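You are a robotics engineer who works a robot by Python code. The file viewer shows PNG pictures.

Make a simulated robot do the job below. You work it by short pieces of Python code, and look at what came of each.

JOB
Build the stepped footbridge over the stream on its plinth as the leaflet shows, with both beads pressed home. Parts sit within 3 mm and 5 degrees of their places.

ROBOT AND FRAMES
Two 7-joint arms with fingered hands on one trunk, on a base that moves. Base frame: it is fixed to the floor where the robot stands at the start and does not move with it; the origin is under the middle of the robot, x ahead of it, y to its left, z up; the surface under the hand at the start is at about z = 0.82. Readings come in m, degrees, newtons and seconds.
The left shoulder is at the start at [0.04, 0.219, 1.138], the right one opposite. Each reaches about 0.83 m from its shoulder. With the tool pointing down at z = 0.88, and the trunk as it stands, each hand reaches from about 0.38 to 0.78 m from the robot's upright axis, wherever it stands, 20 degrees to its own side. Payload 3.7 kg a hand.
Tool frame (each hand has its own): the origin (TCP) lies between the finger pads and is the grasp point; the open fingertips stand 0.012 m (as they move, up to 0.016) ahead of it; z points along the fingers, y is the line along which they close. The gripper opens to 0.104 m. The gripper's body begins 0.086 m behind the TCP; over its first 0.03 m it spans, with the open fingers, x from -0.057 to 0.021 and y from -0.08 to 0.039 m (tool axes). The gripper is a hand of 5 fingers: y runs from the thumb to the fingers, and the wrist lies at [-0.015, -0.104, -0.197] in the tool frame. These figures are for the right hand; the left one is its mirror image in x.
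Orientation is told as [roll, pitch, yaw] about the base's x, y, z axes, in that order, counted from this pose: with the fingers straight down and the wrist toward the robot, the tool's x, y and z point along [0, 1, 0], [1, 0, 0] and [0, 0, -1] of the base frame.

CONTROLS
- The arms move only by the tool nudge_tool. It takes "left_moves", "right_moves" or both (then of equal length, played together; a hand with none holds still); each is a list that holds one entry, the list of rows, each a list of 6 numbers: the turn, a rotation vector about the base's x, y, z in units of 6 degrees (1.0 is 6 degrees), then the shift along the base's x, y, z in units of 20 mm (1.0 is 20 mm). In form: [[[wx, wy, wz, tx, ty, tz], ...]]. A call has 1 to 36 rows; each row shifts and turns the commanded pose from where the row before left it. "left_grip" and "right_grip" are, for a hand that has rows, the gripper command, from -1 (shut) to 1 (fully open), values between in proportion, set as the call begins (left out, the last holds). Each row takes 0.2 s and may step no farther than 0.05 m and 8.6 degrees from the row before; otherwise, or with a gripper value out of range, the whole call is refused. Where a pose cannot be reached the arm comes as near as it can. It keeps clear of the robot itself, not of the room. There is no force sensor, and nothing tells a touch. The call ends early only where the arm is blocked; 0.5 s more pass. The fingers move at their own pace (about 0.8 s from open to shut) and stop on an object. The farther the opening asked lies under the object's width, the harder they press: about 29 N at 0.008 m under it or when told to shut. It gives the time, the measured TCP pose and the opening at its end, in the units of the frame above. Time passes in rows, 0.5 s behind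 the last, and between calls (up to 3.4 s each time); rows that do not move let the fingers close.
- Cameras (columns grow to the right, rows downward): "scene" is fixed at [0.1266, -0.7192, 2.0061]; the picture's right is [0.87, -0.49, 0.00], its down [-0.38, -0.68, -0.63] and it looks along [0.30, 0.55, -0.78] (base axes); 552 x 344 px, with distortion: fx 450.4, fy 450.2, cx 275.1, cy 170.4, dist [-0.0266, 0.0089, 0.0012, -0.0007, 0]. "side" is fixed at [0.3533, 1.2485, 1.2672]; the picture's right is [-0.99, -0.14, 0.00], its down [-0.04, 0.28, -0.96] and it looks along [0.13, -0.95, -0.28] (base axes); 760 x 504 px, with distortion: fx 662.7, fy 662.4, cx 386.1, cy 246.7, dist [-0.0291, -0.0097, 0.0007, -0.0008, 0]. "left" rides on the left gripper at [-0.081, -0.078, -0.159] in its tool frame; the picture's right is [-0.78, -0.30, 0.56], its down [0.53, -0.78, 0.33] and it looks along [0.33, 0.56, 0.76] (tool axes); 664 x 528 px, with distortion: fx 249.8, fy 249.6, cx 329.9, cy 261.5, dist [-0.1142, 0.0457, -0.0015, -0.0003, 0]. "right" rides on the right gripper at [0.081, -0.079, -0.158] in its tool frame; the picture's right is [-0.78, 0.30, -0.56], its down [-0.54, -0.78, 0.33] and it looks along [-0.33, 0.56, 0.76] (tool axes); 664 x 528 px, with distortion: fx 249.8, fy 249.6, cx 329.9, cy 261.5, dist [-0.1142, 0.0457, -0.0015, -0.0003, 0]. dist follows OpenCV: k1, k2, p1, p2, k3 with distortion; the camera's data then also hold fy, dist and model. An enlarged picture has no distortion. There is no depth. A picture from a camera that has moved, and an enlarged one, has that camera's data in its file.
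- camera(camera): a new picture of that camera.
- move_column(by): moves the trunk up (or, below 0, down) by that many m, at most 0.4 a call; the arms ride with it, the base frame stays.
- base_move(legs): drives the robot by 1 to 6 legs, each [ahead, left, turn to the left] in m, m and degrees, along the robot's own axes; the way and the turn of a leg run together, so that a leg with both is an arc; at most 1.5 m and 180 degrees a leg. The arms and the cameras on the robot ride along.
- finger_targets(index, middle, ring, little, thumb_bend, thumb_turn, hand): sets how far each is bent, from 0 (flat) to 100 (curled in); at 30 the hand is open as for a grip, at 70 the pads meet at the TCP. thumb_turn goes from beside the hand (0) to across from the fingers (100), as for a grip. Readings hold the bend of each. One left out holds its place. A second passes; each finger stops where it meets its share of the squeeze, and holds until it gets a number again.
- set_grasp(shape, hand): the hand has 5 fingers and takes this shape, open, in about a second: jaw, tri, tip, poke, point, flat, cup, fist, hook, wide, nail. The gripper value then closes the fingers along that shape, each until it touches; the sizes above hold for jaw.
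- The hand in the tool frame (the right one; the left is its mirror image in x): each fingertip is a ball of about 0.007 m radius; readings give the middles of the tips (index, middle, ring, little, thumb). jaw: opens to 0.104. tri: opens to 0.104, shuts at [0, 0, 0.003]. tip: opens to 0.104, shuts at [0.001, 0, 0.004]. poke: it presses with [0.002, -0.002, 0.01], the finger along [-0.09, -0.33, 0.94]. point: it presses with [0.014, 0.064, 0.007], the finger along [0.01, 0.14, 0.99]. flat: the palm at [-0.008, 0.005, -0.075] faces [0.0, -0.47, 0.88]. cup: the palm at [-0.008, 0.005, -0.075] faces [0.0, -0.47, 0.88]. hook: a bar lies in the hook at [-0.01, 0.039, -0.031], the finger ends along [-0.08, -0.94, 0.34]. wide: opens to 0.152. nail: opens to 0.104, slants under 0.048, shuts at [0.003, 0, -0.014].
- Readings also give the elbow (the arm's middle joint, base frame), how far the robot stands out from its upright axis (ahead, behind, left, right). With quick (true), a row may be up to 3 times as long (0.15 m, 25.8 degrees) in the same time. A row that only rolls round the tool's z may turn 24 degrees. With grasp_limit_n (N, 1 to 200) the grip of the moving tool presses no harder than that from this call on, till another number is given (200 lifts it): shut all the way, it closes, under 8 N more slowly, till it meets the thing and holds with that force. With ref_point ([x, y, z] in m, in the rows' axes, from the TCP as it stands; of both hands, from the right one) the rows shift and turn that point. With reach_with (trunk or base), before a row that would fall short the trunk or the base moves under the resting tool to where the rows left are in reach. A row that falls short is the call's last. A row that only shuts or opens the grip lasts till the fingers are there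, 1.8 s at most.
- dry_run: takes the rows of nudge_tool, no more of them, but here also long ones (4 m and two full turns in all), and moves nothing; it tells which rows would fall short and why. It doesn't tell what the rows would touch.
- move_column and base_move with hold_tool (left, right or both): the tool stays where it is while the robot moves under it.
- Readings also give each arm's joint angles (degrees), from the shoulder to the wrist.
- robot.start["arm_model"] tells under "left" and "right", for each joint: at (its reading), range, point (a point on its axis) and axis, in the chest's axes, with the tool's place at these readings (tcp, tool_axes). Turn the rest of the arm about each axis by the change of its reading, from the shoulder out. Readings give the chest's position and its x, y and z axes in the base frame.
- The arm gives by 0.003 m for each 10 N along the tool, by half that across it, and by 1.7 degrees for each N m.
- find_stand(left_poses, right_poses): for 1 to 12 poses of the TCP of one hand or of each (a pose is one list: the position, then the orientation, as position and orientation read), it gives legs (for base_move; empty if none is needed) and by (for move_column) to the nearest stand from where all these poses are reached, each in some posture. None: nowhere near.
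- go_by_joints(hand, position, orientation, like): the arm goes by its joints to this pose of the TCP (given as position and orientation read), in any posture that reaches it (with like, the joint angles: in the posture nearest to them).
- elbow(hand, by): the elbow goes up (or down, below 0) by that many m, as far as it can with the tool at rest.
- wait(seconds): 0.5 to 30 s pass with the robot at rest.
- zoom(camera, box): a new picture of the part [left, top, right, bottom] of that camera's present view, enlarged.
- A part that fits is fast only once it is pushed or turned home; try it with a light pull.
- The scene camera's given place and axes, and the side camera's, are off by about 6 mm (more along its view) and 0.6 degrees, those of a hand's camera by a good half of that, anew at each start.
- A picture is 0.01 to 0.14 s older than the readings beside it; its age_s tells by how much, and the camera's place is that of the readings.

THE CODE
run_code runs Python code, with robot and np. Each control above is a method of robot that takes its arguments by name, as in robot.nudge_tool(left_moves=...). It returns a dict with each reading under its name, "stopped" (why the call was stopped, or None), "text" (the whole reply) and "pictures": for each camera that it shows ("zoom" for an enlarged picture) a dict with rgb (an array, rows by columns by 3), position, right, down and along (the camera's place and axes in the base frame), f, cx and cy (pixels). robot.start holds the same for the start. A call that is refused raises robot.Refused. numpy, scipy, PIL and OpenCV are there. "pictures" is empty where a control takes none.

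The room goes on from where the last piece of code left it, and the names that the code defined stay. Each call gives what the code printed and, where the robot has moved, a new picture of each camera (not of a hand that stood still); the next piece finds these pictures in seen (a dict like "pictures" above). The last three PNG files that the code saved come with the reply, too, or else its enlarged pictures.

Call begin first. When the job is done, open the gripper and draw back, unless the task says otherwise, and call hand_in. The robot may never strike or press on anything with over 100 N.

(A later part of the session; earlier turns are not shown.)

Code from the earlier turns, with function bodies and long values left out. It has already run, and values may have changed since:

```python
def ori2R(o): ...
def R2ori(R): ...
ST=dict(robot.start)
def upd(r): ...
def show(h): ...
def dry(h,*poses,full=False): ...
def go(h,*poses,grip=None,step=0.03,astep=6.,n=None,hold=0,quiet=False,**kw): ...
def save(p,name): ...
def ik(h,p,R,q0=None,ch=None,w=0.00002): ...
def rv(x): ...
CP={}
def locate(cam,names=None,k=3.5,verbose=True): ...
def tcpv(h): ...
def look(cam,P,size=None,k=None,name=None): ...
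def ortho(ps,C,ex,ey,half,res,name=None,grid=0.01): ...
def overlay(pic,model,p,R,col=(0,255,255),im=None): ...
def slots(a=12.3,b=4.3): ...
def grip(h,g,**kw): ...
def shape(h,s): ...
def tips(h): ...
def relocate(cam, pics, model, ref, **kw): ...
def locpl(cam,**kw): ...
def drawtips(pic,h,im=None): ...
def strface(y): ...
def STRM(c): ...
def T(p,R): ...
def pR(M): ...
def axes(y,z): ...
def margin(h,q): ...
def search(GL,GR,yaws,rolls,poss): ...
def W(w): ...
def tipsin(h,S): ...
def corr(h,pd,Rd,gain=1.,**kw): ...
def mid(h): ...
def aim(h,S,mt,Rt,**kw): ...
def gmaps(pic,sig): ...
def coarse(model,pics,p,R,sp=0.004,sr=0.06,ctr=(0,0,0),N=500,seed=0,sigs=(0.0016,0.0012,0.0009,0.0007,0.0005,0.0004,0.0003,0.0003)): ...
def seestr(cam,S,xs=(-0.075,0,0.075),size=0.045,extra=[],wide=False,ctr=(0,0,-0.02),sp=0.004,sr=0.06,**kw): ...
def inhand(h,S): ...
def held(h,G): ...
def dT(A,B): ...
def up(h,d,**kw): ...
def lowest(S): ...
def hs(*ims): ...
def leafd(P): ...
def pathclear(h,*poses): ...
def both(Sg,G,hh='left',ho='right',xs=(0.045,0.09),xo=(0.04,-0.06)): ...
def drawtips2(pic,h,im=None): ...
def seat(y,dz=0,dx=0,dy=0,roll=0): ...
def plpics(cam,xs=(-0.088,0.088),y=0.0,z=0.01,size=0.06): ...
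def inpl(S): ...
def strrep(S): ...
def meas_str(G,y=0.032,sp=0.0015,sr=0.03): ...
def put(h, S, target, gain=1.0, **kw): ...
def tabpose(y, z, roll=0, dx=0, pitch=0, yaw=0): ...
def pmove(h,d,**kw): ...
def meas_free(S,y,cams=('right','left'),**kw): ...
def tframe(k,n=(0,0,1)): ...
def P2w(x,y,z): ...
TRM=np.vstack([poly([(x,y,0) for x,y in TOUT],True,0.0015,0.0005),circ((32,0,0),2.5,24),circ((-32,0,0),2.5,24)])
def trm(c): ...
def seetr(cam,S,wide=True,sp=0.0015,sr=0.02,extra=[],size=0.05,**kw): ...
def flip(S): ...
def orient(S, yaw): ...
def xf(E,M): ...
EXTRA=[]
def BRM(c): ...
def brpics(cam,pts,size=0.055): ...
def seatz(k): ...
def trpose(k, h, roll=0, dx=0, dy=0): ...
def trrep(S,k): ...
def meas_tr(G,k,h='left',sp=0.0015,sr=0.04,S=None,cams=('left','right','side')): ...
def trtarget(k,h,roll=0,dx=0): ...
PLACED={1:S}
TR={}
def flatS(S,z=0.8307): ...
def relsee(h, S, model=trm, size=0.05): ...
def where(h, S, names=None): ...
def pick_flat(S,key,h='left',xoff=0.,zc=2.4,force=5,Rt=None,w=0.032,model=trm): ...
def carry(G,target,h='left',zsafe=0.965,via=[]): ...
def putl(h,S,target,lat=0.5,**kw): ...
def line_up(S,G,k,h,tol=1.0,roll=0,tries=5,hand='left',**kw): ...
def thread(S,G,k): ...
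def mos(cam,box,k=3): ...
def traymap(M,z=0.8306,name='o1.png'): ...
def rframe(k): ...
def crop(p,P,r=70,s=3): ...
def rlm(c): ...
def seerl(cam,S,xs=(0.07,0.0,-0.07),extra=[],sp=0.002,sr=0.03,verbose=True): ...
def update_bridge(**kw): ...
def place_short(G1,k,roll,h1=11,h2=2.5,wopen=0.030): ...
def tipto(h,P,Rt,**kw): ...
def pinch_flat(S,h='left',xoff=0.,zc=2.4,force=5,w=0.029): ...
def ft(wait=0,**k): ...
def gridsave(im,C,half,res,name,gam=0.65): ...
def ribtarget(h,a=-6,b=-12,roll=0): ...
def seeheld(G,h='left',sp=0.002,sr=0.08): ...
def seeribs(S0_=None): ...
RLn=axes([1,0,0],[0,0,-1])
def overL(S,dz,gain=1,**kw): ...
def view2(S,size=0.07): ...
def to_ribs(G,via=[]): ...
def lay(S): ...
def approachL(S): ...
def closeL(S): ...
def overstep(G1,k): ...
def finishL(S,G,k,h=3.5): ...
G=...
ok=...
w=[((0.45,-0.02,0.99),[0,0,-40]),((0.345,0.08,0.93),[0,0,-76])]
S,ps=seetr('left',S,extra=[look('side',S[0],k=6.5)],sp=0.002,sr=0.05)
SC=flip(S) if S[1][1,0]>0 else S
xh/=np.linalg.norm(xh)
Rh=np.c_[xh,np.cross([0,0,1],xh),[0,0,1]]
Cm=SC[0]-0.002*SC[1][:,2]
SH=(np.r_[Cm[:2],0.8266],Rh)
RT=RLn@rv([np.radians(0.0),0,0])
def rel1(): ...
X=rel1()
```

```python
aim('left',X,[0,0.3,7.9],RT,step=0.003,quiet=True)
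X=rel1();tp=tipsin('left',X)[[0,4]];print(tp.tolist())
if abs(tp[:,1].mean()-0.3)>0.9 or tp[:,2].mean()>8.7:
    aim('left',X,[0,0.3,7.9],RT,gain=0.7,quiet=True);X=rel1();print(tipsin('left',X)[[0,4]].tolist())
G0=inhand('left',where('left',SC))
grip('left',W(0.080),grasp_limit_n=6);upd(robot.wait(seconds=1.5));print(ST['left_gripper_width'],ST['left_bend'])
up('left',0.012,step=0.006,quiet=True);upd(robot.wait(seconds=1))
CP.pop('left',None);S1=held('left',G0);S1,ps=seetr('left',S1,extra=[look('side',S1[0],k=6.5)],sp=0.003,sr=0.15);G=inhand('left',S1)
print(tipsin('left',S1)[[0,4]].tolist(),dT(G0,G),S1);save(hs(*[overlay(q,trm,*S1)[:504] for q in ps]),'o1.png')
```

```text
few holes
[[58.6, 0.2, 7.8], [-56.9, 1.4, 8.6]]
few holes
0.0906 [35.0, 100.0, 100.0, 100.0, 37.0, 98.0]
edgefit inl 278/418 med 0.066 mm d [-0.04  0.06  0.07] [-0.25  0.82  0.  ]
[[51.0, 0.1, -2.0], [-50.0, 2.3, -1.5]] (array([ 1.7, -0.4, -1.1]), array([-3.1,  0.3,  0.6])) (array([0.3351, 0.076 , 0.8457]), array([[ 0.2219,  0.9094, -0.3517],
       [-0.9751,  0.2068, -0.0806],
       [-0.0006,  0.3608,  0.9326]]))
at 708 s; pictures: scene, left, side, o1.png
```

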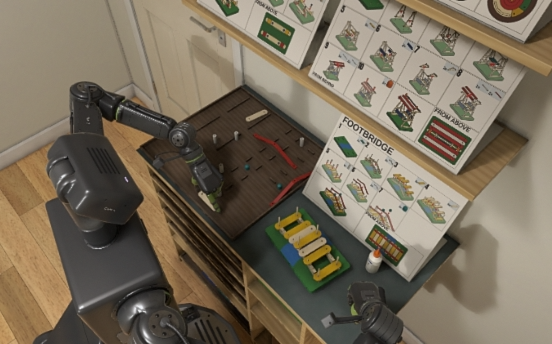

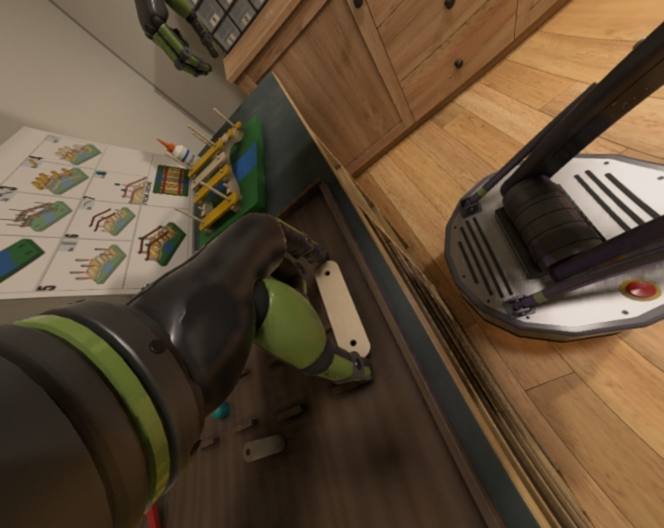

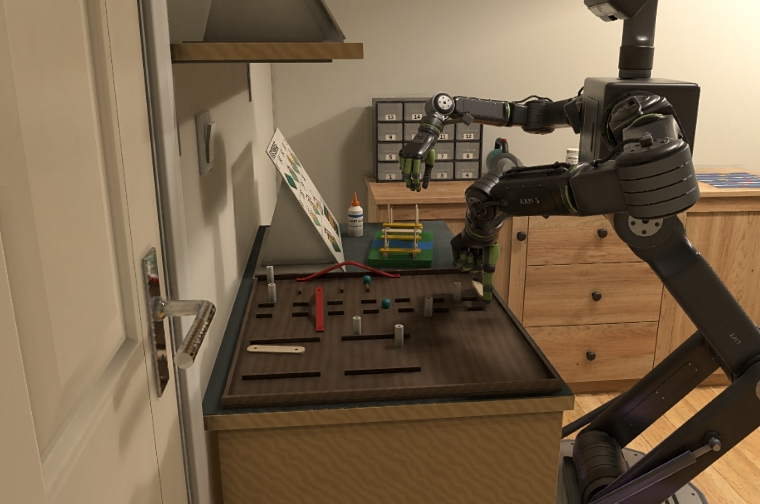

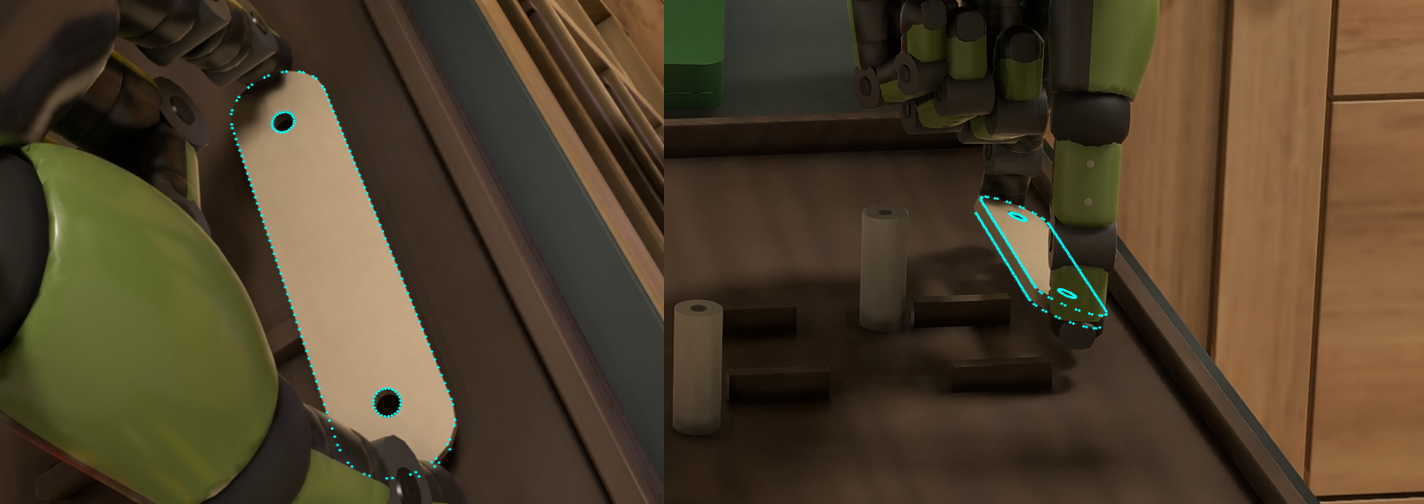

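```python
up('left',0.06,step=0.015,quiet=True)
tg=pR(ribtarget(60,a=-2,b=-9,roll=10)@np.linalg.inv(G));print(R2ori(tg[1]));go('left',tg,step=0.02,astep=4)
S,G=seeheld(G,sp=0.003,sr=0.12)
put('left',S,ribtarget(10,a=-2,b=-9,roll=6),step=0.008,astep=2)
S,G=seeheld(G)
```

```text
[-11.0478  -0.2718 -78.182 ]
left at [0.4744 0.1232 0.8984] [-10.7, -0.3, -78.1] err mm [-0.1 -2.2 -2.8] deg [ 0.  -0.3  0.1] w 0.0906
edgefit inl 261/368 med 0.033 mm d [0.   0.06 0.09] [ 0.04 -0.28  0.01]
vs ribs (array([ 0.5,  3.9, 57.6]), array([12.8,  0. , -0. ]))
left at [0.4741 0.1264 0.8506] [-17.8, -0.5, -78.0] err mm [ 0.1 -2.5 -2.8] deg [-0.1 -0.   0.1] w 0.0906
edgefit inl 257/368 med 0.056 mm d [-0.05  0.11  0.23] [ 0.26 -1.33 -0.02]
vs ribs (array([-4.5,  3.5, 10.2]), array([ 5.8, -0.1,  0. ]))
at 713 s; pictures: scene, left, side, o1.png
```

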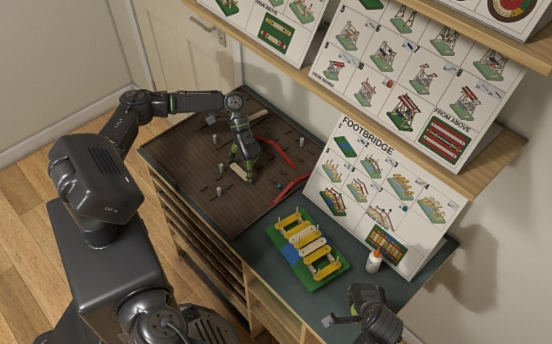

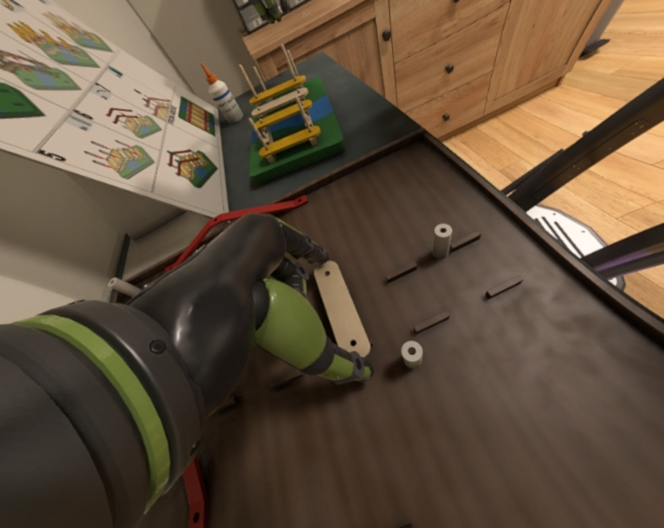

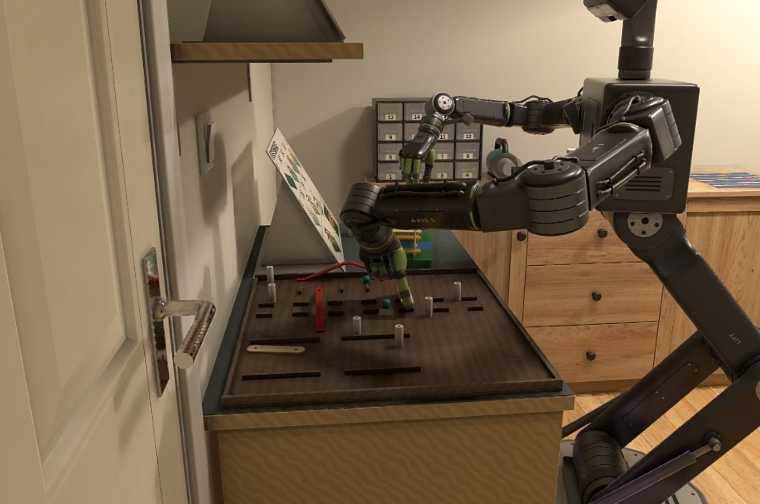

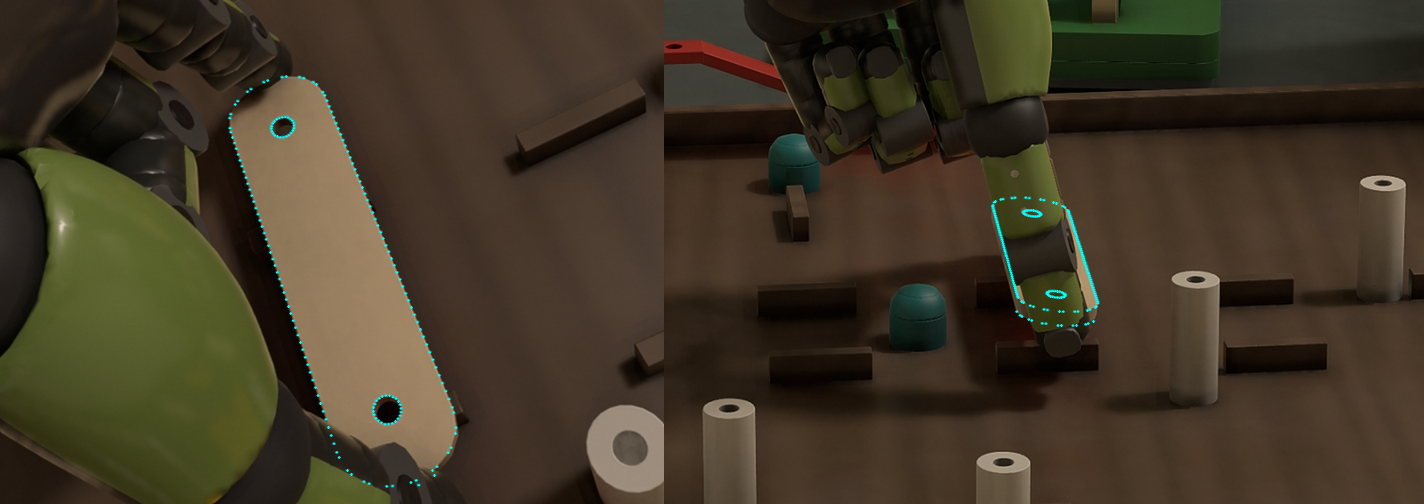

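```python
put('left',S,ribtarget(1.0,a=-2,b=-9,roll=5),step=0.003,astep=2,quiet=True)
grip('left',1);upd(robot.wait(seconds=0.5))
up('left',0.06,step=0.012,quiet=True)
S=seeribs(pR(ribtarget(0,a=-2,b=-9)))
d=dT(ribtarget(0,a=-2,b=-9),T(*S))
if np.abs(d[0]).max()<4 and abs(d[0][2])<0.8:
    approachL(S);G1=closeL(S)
```

```text
edgefit inl 325/366 med 0.060 mm d [ 0.05 -0.03  0.01] [ 0.17 -0.68 -0.04]
vs ribs (array([-2.8,  3.1,  0.1]), array([ 0.8,  0. , -0.9]))
[[59.4, -7.9, -0.5], [60.1, 8.9, -1.6], [-58.8, 0.5, -1.5]]
0.0871 [37.0, 37.0, 42.0, 43.0, 36.0, 98.0]
[37.0, 37.0, 34.0, 34.0, 36.0, 98.0] [[-5.8, 48.3, 3.1], [10.9, 50.2, 4.0], [27.1, 54.0, -0.9], [44.1, 55.7, -19.2], [0.1, -49.0, 4.2]] 0.0836
[37.0, 37.0, 29.0, 33.0, 36.0, 98.0] [[-5.8, 48.3, 3.1], [11.4, 49.4, 4.6], [28.0, 62.3, -2.1], [43.9, 56.2, -19.1], [0.1, -49.0, 4.2]] 0.0837
edgefit inl 286/422 med 0.065 mm d [0.   0.01 0.03] [-0.17  0.41 -0.03]
vs ribs (array([-0.4,  3.1, -0.1]), array([ 0.2,  0.1, -2.2]))
[[47.4, -7.4, -0.6], [48.6, 9.8, -2.0], [61.4, 26.3, 5.0], [55.0, 42.2, 21.9], [-49.9, -1.0, -3.6]]
edgefit inl 258/422 med 0.050 mm d [-0.19  0.12  0.29] [-0.24  0.72 -0.04]
vs ribs (array([-1.4,  4.7,  9.6]), array([ 1.1, -0.1, -1.7]))
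[[48.0, -7.5, -1.9], [48.7, 9.9, -2.1], [61.5, 26.5, 4.7], [55.2, 42.5, 21.5], [-49.7, -1.0, -3.6]] (array([-0.1, -0.1, -0. ]), array([ 0.6,  0. , -0. ]))
at 737 s; pictures: scene, left, side, o1.png
```

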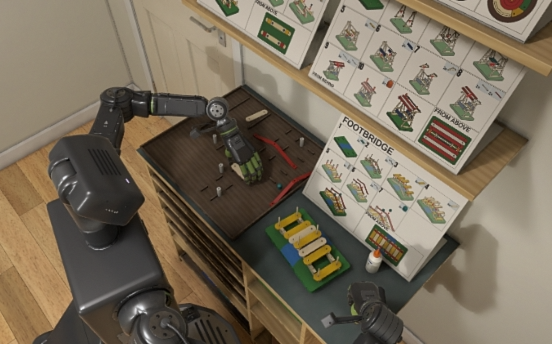

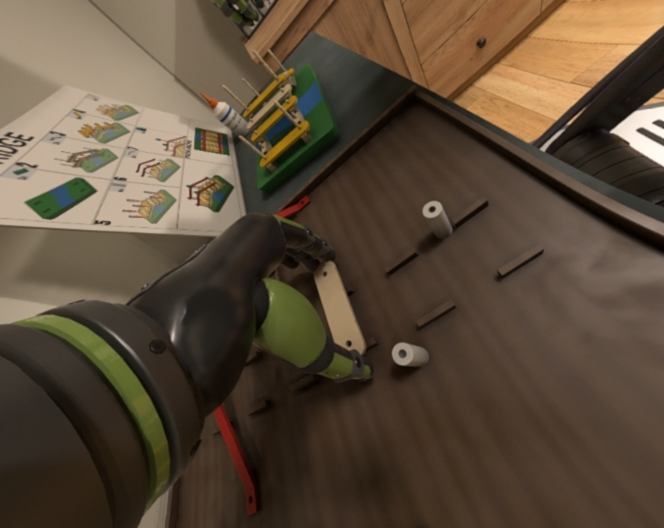

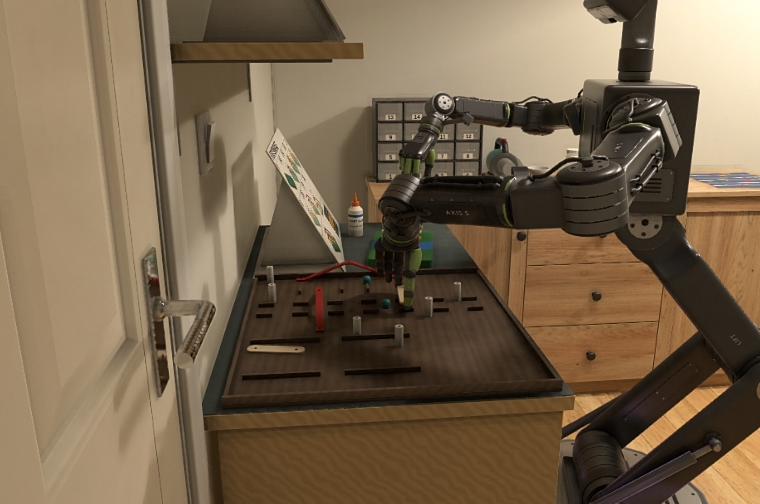

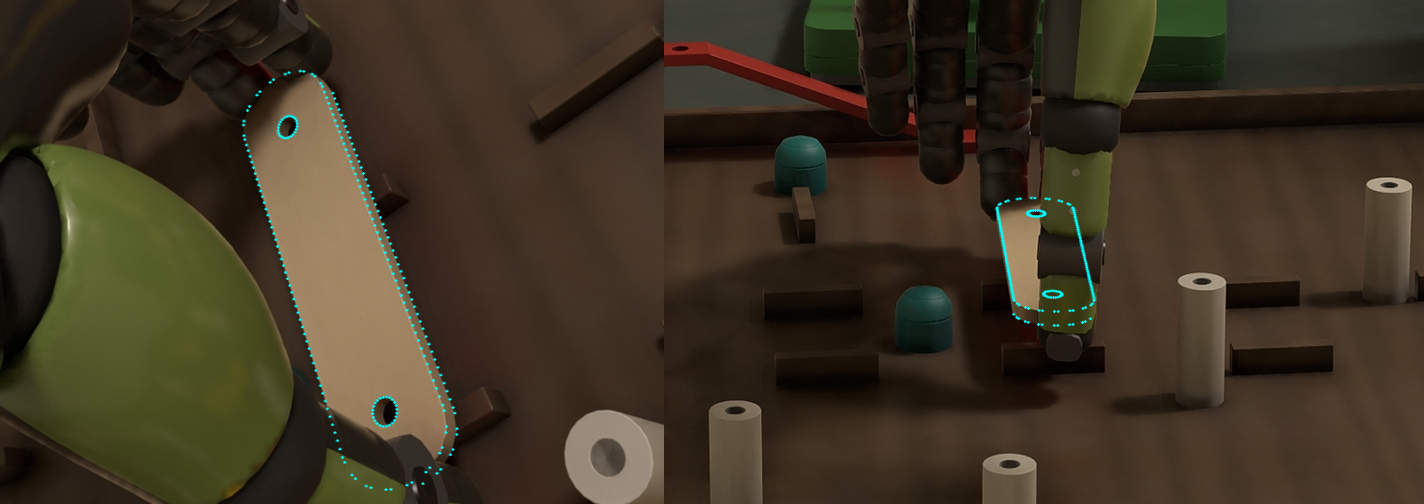

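```python
S,G=overstep(G1,2)
print(tipsin('left',pR(trtarget(2,0))).tolist());show('left')
```

```text
left clear shelf 0.123 leaflet 0.142 lowest z 0.885
left at [ 0.5101 -0.1456  0.9477] [0.1, -1.0, 3.6] err mm [-2.2 -3.  -1.4] deg [ 0.4  0.1 -0.2] w 0.0836
plinth vs map (array([-0.4,  0.1, -0. ]), array([ 0., -0., -0.]))
tabs [-88.27 -31.26  -9.4 ] [ 87.72 -31.67  -9.4 ] rot [-0.    0.   -0.13]
tabs [-87.96  32.6   -9.4 ] [88.04 32.48 -9.4 ] rot [-0.    0.   -0.04]
edgefit inl 435/704 med 0.087 mm d [0.12 0.07 0.01] [ 0.18 -0.08 -0.04]
holes vs pegs N [ 2.38 -2.02 79.25] F [ 2.49 -1.91 79.28] tilt [ 0.2  0.  -0.3]
(array([0.4, 0.1, 0.9]), array([ 0.5,  0.1, -0. ]))
edgefit inl 394/702 med 0.084 mm d [ 0.05  0.09 -0.01] [ 0.36 -0.12 -0.1 ]
holes vs pegs N [-1.89  0.59 29.96] F [-1.76  0.7  29.94] tilt [ 0.  -0.  -0.3]
[[-49.0, 5.6, 27.0], [-49.7, -11.8, 26.9], [-62.6, -28.4, 33.8], [-56.2, -44.3, 50.7], [48.7, -1.0, 25.5]]
left pos [ 0.5136 -0.1408  0.8965] ori [0.1, -1.0, 3.6] w 0.0836 elbow [0.3707, 0.1601, 1.0876] J [80.9, 20.3, -88.0, 108.1, 43.3, -91.9, 90.0]
at 746 s; pictures: scene, left, side, o1.png
```

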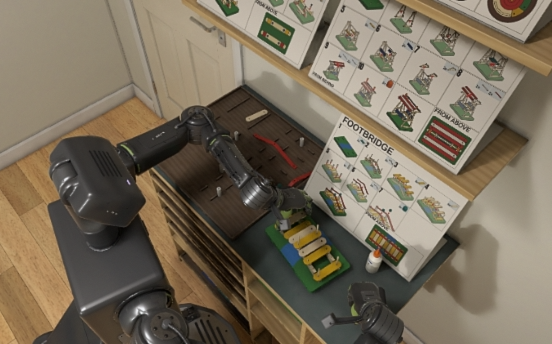

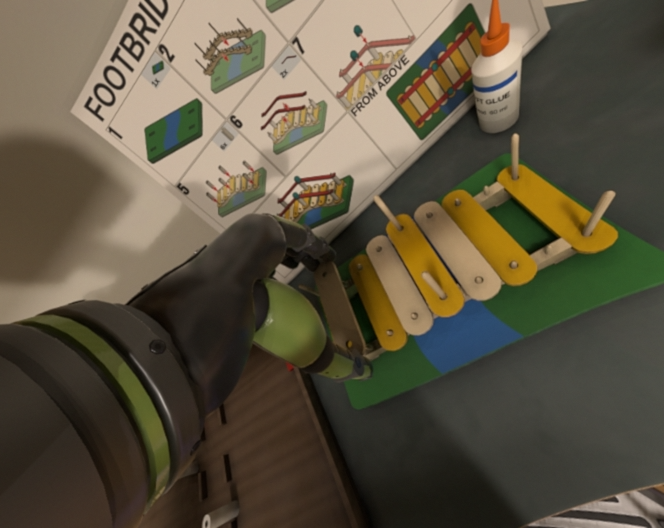

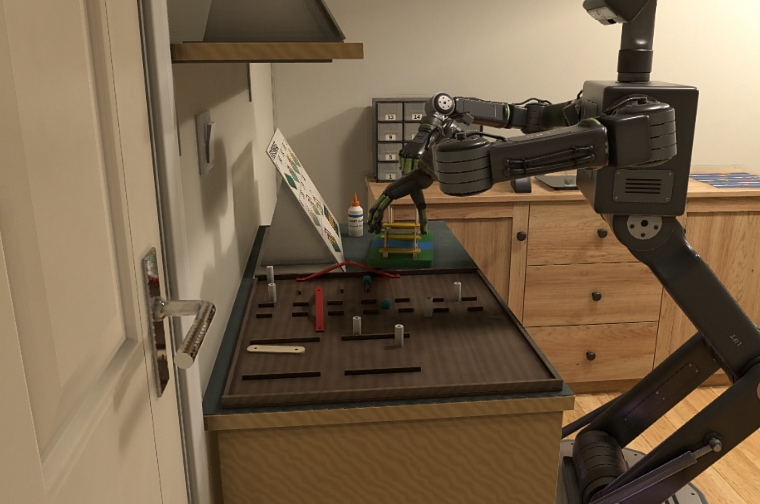

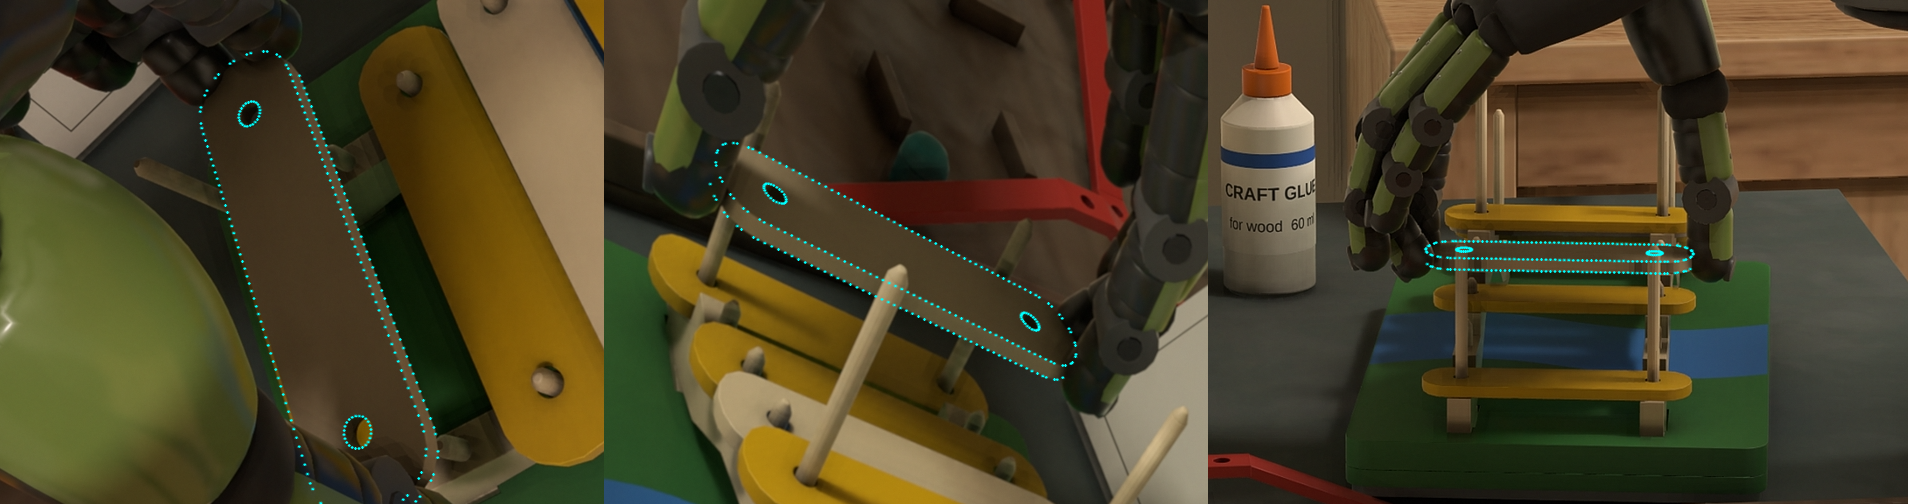

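```python
S,G,o,ok=line_up(S,G,2,14,tol=0.9)
if ok: S,G,o,ok=line_up(S,G,2,9.7,tol=0.9)
if ok: S,G2,ok=finishL(S,G,2)
print(ok)
```

```text
edgefit inl 379/704 med 0.092 mm d [ 0.02 -0.02  0.13] [-0.6  -0.11 -0.09]
holes vs pegs N [ 0.46  0.08 12.43] F [ 0.18  0.19 12.39] tilt [-0.3 -0.   0.1]
edgefit inl 342/704 med 0.101 mm d [-0.05 -0.09  0.28] [-1.1  -0.15 -0.01]
holes vs pegs N [-0.05 -0.06 11.21] F [ 0.07  0.05 11.53] tilt [-0.1  0.3 -0.3]
edgefit inl 325/704 med 0.097 mm d [-0.03 -0.17  0.13] [-0.08 -0.16 -0.32]
holes vs pegs N [-0.14 -0.49  2.98] F [ 0.28 -0.38  2.67] tilt [-0.4 -0.3 -0.5]
(array([0.1, 0. , 0.1]), array([-0.5,  0.1, -0.2]))
jaw [31.0, 30.0, 30.0, 33.0, 30.0, 97.0]
edgefit inl 338/704 med 0.080 mm d [ 0.09 -0.35 -0.17] [ 0.95  0.25 -0.21]
holes vs pegs N [-0.08 -0.54  0.06] F [ 0.08 -0.43 -0.19] tilt [-0.2 -0.2 -0.3]
True
at 753 s; pictures: scene, left, side, o1.png
```

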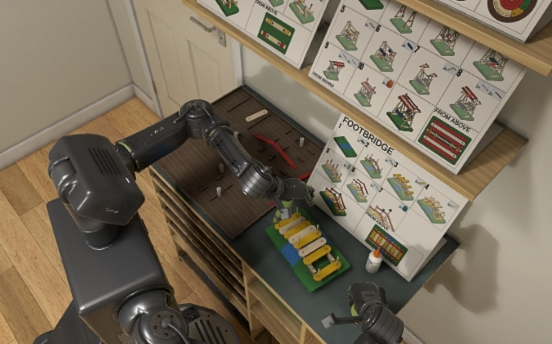

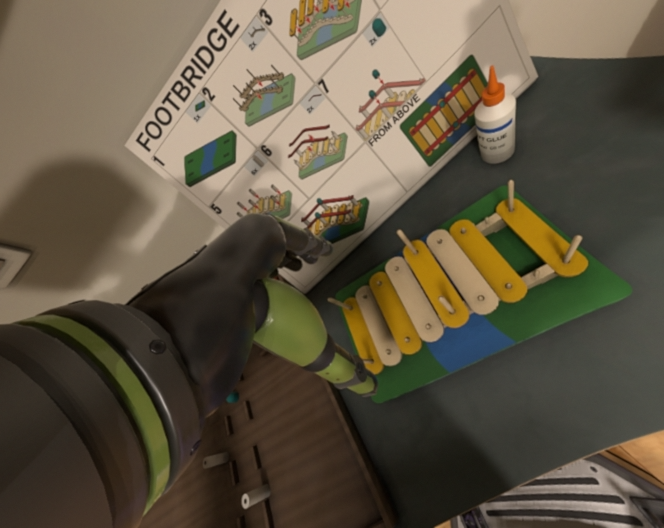

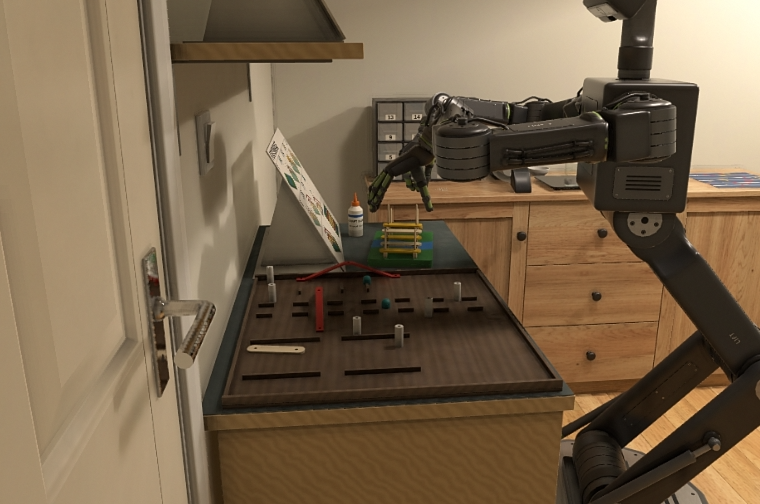

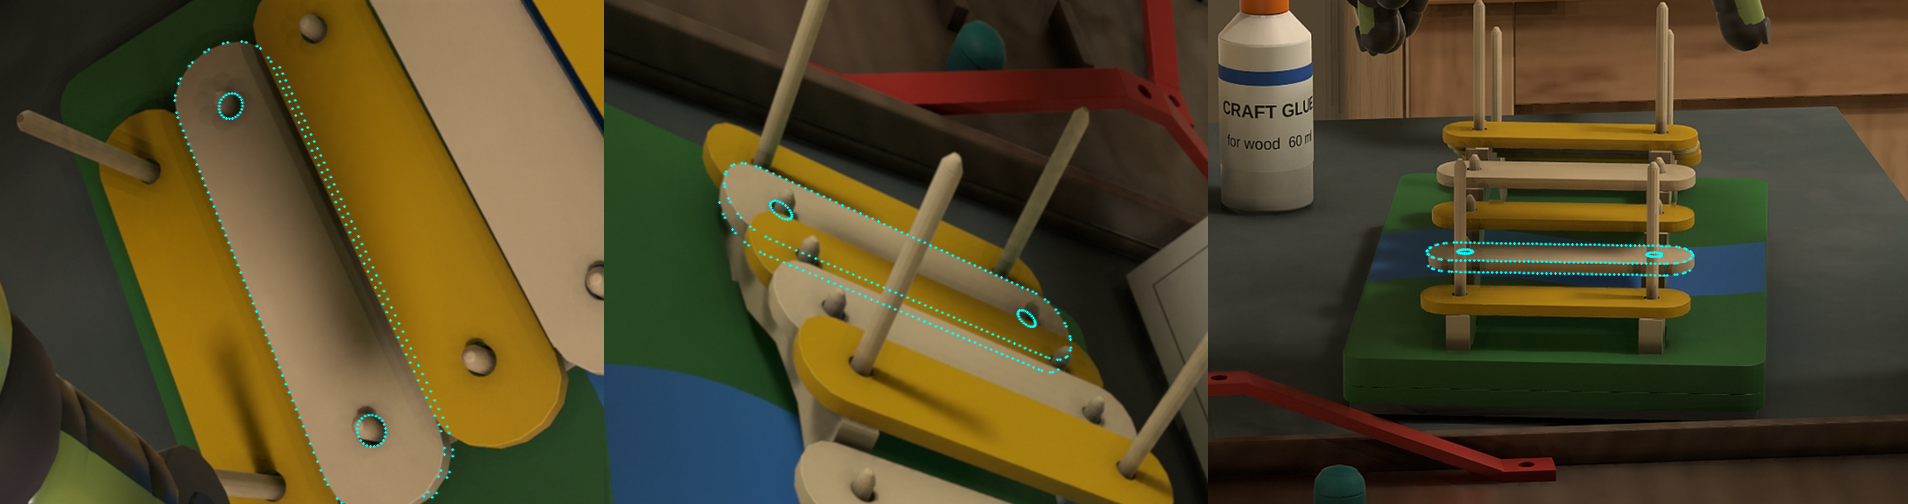

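```python
EXTRA.append((TRM,inpl(S)));PLACED[2]=S
up('left',0.03,quiet=True)
shape('left','tip');grip('left',1,grasp_limit_n=12)
w=[((0.52,0.1,0.98),[0,0,0]),((0.57,0.42,0.95),[0,0,4])];pathclear('left',*w);dry('left',*w);go('left',*w)
locate('left')
ps=[look('left',np.array(P),0.09) for P in [(0.5,0.33,0.83),(0.62,0.33,0.83),(0.70,0.38,0.83),(0.58,0.42,0.83)]]
im=ortho(ps,[0.59,0.35,0.8346],[0,-1,0],[-1,0,0],(0.12,0.16),0.0004);gridsave(im,[0.59,0.35],(0.12,0.16),0.0004,'o1.png')
for P in [(0.648,0.345),(0.62,0.36),(0.57,0.35)]:
    print(P,[(yw,ik('left',np.r_[P,0.825],np.array([0,0,yw]))[1]) for yw in (-90,-70,-50,-30,0,30,60,90)])
```

```text
left clear shelf 0.056 leaflet 0.142 lowest z 0.935
every row is in reach
left fingertips at the last pose, as now bent (base frame): [[0.626, 0.422, 0.947], [0.565, 0.427, 0.996], [0.56, 0.442, 1.004], [0.558, 0.453, 1.01], [0.509, 0.414, 0.947]]
left at [0.565  0.422  0.9464] [0.1, 0.0, 3.5] err mm [-5.   2.  -3.6] deg [ 0.1  0.  -0.5] w 0.0959
locate left 7 shift [ 0.44 -0.66  0.58] maxres 0.23
(0.648, 0.345) [(-90, 69.8), (-70, 49.3), (-50, 26.0), (-30, 2.0), (0, 0.0), (30, 0.0), (60, 0.0), (90, 0.0)]
(0.62, 0.36) [(-90, 60.0), (-70, 39.9), (-50, 16.8), (-30, 0.0), (0, 0.0), (30, 0.0), (60, 0.0), (90, 0.0)]
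(0.57, 0.35) [(-90, 29.5), (-70, 10.0), (-50, 0.0), (-30, 0.0), (0, 0.0), (30, 0.0), (60, 0.0), (90, 0.0)]
at 762 s; pictures: scene, left, side, o1.png
```

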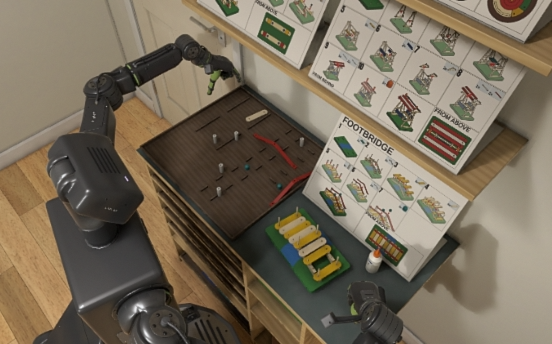

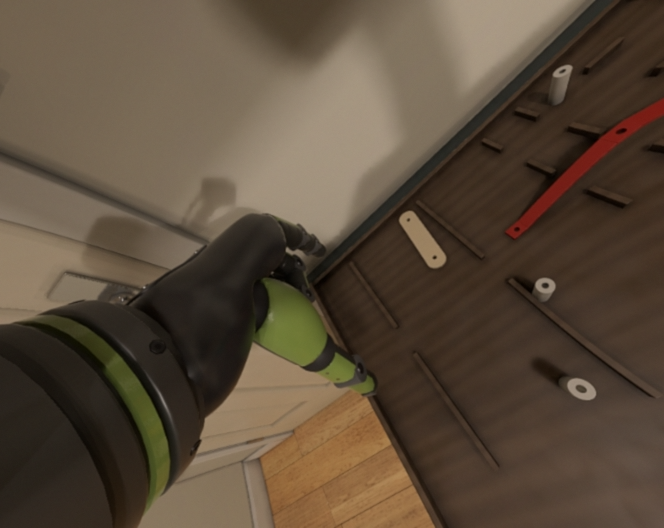

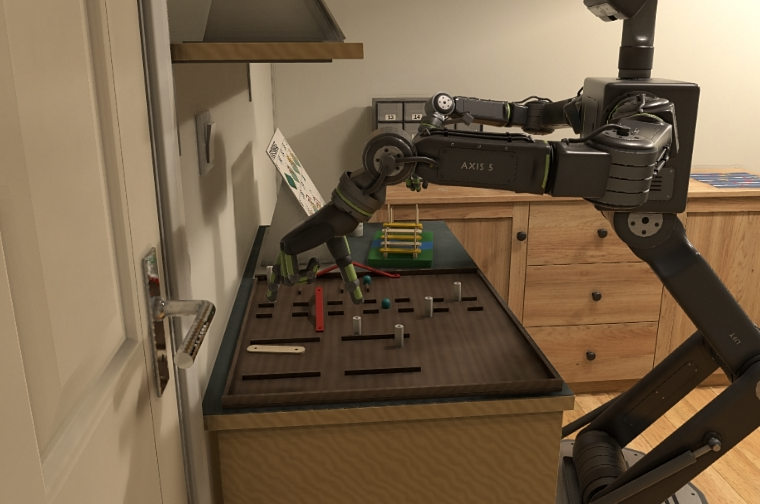

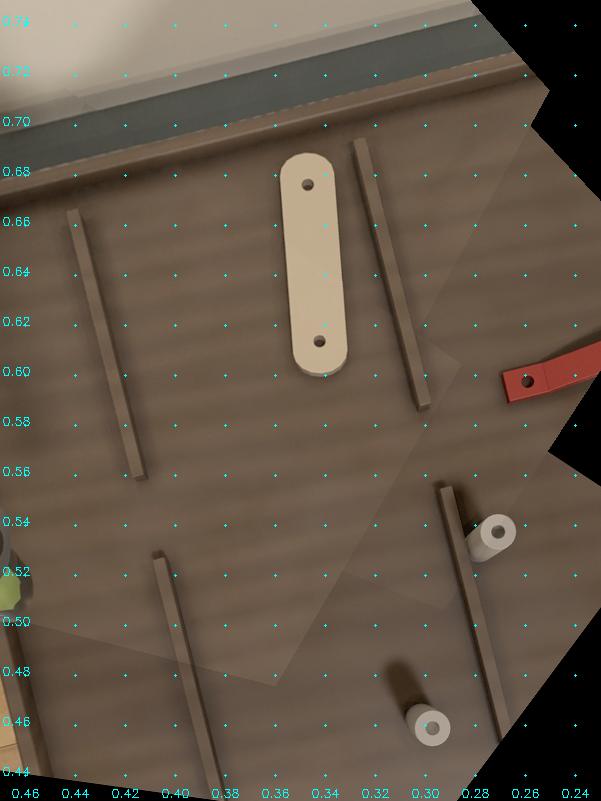

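```python
S=flatS(tframe('C4'));S,ps=seetr('left',S,extra=[look('side',S[0],k=6.5)]);print(S)
Pn=min([S[0]+sg*0.030*S[1][:,0] for sg in(1,-1)],key=lambda p:p[0]);Pn[2]=0.8306
RTH=rv([0,0,np.radians(60)])@ori2R([0,-10,0])
print((RTH@tips('left').T).T.round(3))
def thumbto(P,gain=1,**kw): return corr('left',np.array(P)-RTH@tips('left')[4],RTH,gain,**kw)
def thumbat(): p,R=tcpv('left');return p+R@tips('left')[4]
tg=Pn+[0,0,0.05]-RTH@tips('left')[4];pathclear('left',(tg,RTH));dry('left',(tg,RTH),(tg-[0,0,0.044],RTH),(tg+[-0.08,0.036,-0.044],RTH))
def walld(P): return (0.728-0.255*(P[1]-0.35)-P[0])*0.969
for pt in ([-0.081,-0.079,-0.158],[0,0.074,-0.03],[-0.024,0.06,-0.05],[0.015,-0.104,-0.197]): print(walld(tg+RTH@np.array(pt)))
```

```text
edgefit inl 292/424 med 0.058 mm d [-0.01 -0.01  0.17] [ 1.1   0.05 -0.01]
(array([0.6473, 0.3449, 0.8308]), array([[-0.9973,  0.0734,  0.0003],
       [-0.0734, -0.9973,  0.0014],
       [ 0.0005,  0.0014,  1.    ]]))
[[ 0.029  0.05   0.008]
 [-0.013 -0.005  0.045]
 [-0.03  -0.002  0.054]
 [-0.041  0.002  0.06 ]
 [-0.029 -0.051 -0.013]]
left clear shelf 0.056 leaflet 0.278 lowest z 0.879
every row is in reach
left fingertips at the last pose, as now bent (base frame): [[0.593, 0.477, 0.857], [0.551, 0.422, 0.895], [0.534, 0.425, 0.902], [0.524, 0.429, 0.909], [0.535, 0.376, 0.837]]
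0.08372646907415285
0.020921790676876925
0.015802780786383818
0.17435440170629052
at 765 s; pictures: scene, side, 2336_zoom.png, 2337_zoom.png
```

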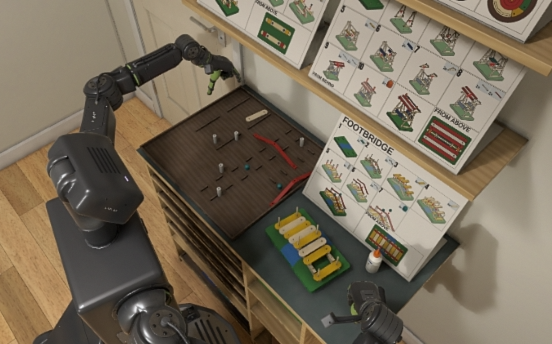

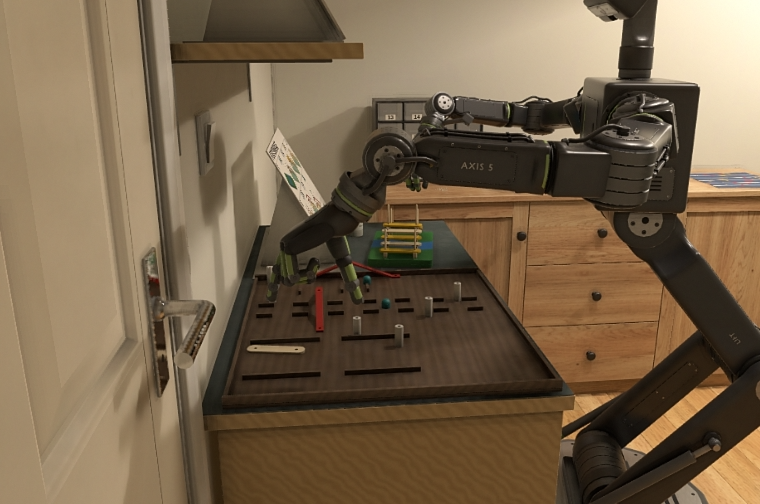

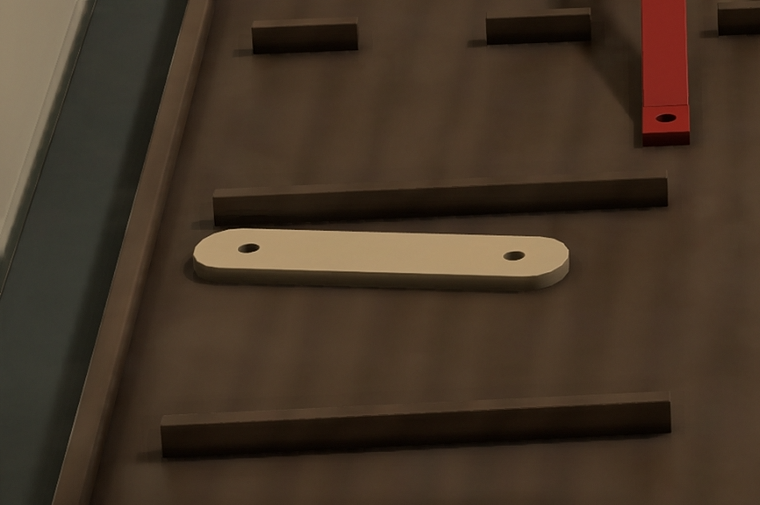

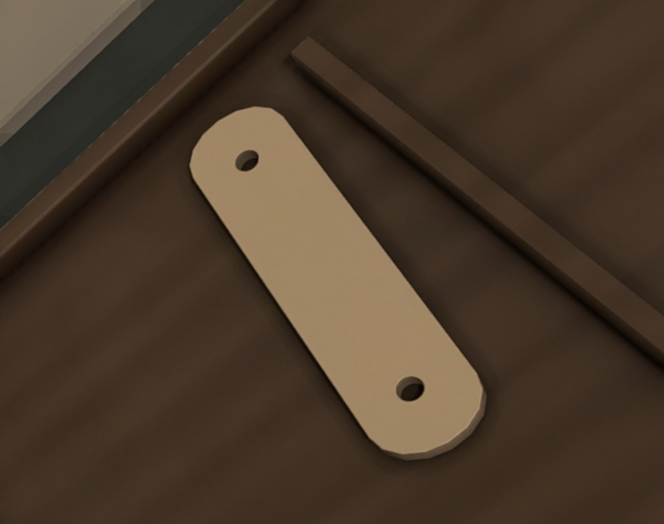

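```python
RTH=rv([0,0,np.radians(80)])@ori2R([0,-9,0])
tg=Pn+[0,0,0.05]-RTH@tips('left')[4]
print([round(walld(tg+RTH@np.array(pt)),3) for pt in ([-0.081,-0.079,-0.158],[0,0.074,-0.03],[-0.024,0.06,-0.05],[0.015,-0.104,-0.197])])
w=[((0.57,0.40,0.93),RTH),(tg,RTH)];pathclear('left',*w);r=dry('left',*w,(tg-[0,0,0.044],RTH),(tg+[-0.08,0.036,-0.044],RTH))
if 'every row' in r['text']:
    go('left',*w,step=0.02)
    where('left',S);thumbto(Pn+[0,0,0.016],step=0.01)
    where('left',S);print((thumbat()-Pn)*1000);view2(S)
```

```text
[np.float64(0.053), np.float64(0.057), np.float64(0.042), np.float64(0.154)]
left clear shelf 0.056 leaflet 0.295 lowest z 0.878
every row is in reach
left fingertips at the last pose, as now bent (base frame): [[0.555, 0.491, 0.856], [0.535, 0.426, 0.894], [0.518, 0.423, 0.902], [0.507, 0.423, 0.909], [0.535, 0.376, 0.837]]
left at [0.6242 0.398  0.8933] [0.3, -9.2, 79.7] err mm [-3.3 -2.5  0.6] deg [ 0.2  0.3 -0.3] w 0.0959
few holes
left at [0.6287 0.4026 0.8585] [0.1, -9.0, 80.1] err mm [-2.2 -0.4  0.3] deg [ 0.3  0.4 -0.1] w 0.0959
few holes
[ 1.2668  2.0881 15.7641]
at 776 s; pictures: scene, left, side, o1.png
```

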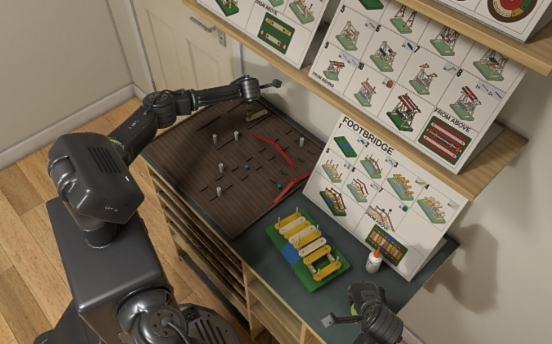

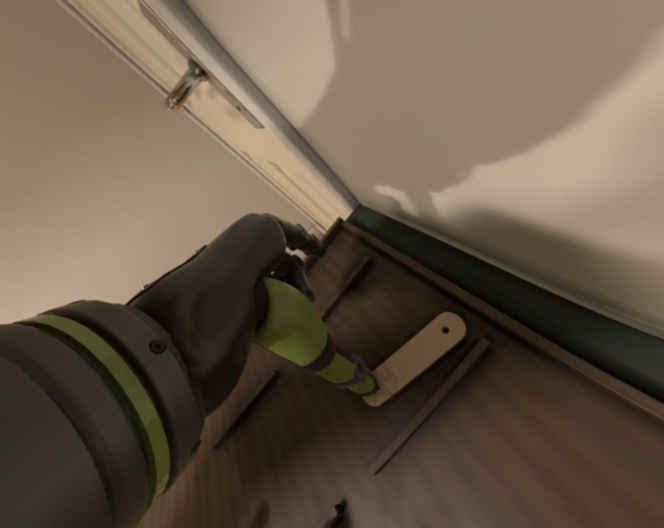

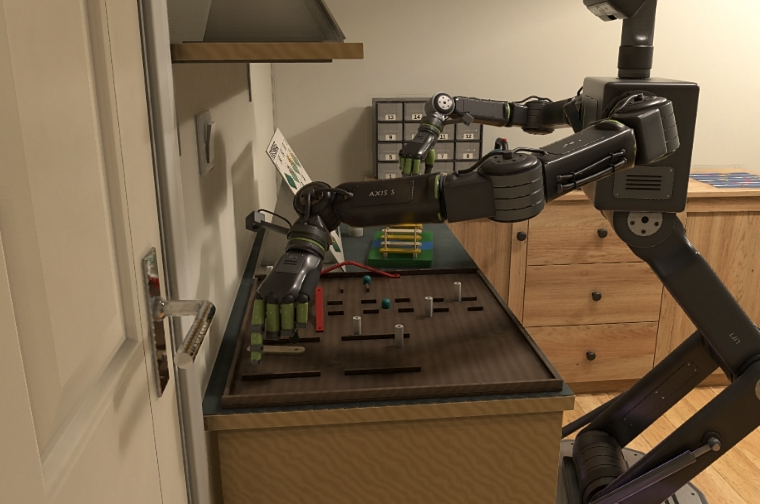

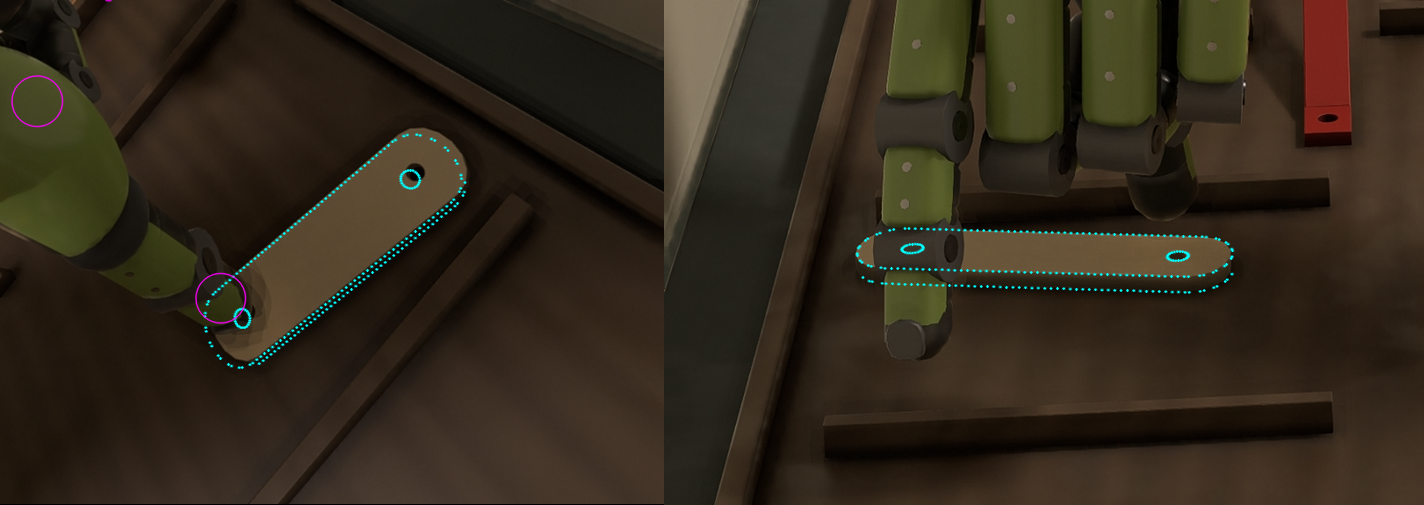

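```python
up('left',[-0.001,-0.001,-0.0112],step=0.003)
a=look('side',Pn,k=6.5)
dd=np.array([-0.91,0.41,0])
up('left',dd*0.025,step=0.005)
b=look('side',Pn,k=6.5);save(hs(overlay(a,trm,*S),overlay(b,trm,*S)),'o1.png')
```

```text
left at [0.626  0.4    0.8474] [0.1, -9.0, 80.1] err mm [-3.9 -2.   0.4] deg [ 0.3  0.4 -0.1] w 0.0959
left at [0.6048 0.4109 0.8485] [0.2, -9.0, 80.3] err mm [-2.3 -1.3  1.5] deg [0.3 0.5 0.1] w 0.0901
at 781 s; pictures: scene, left, side, o1.png
```

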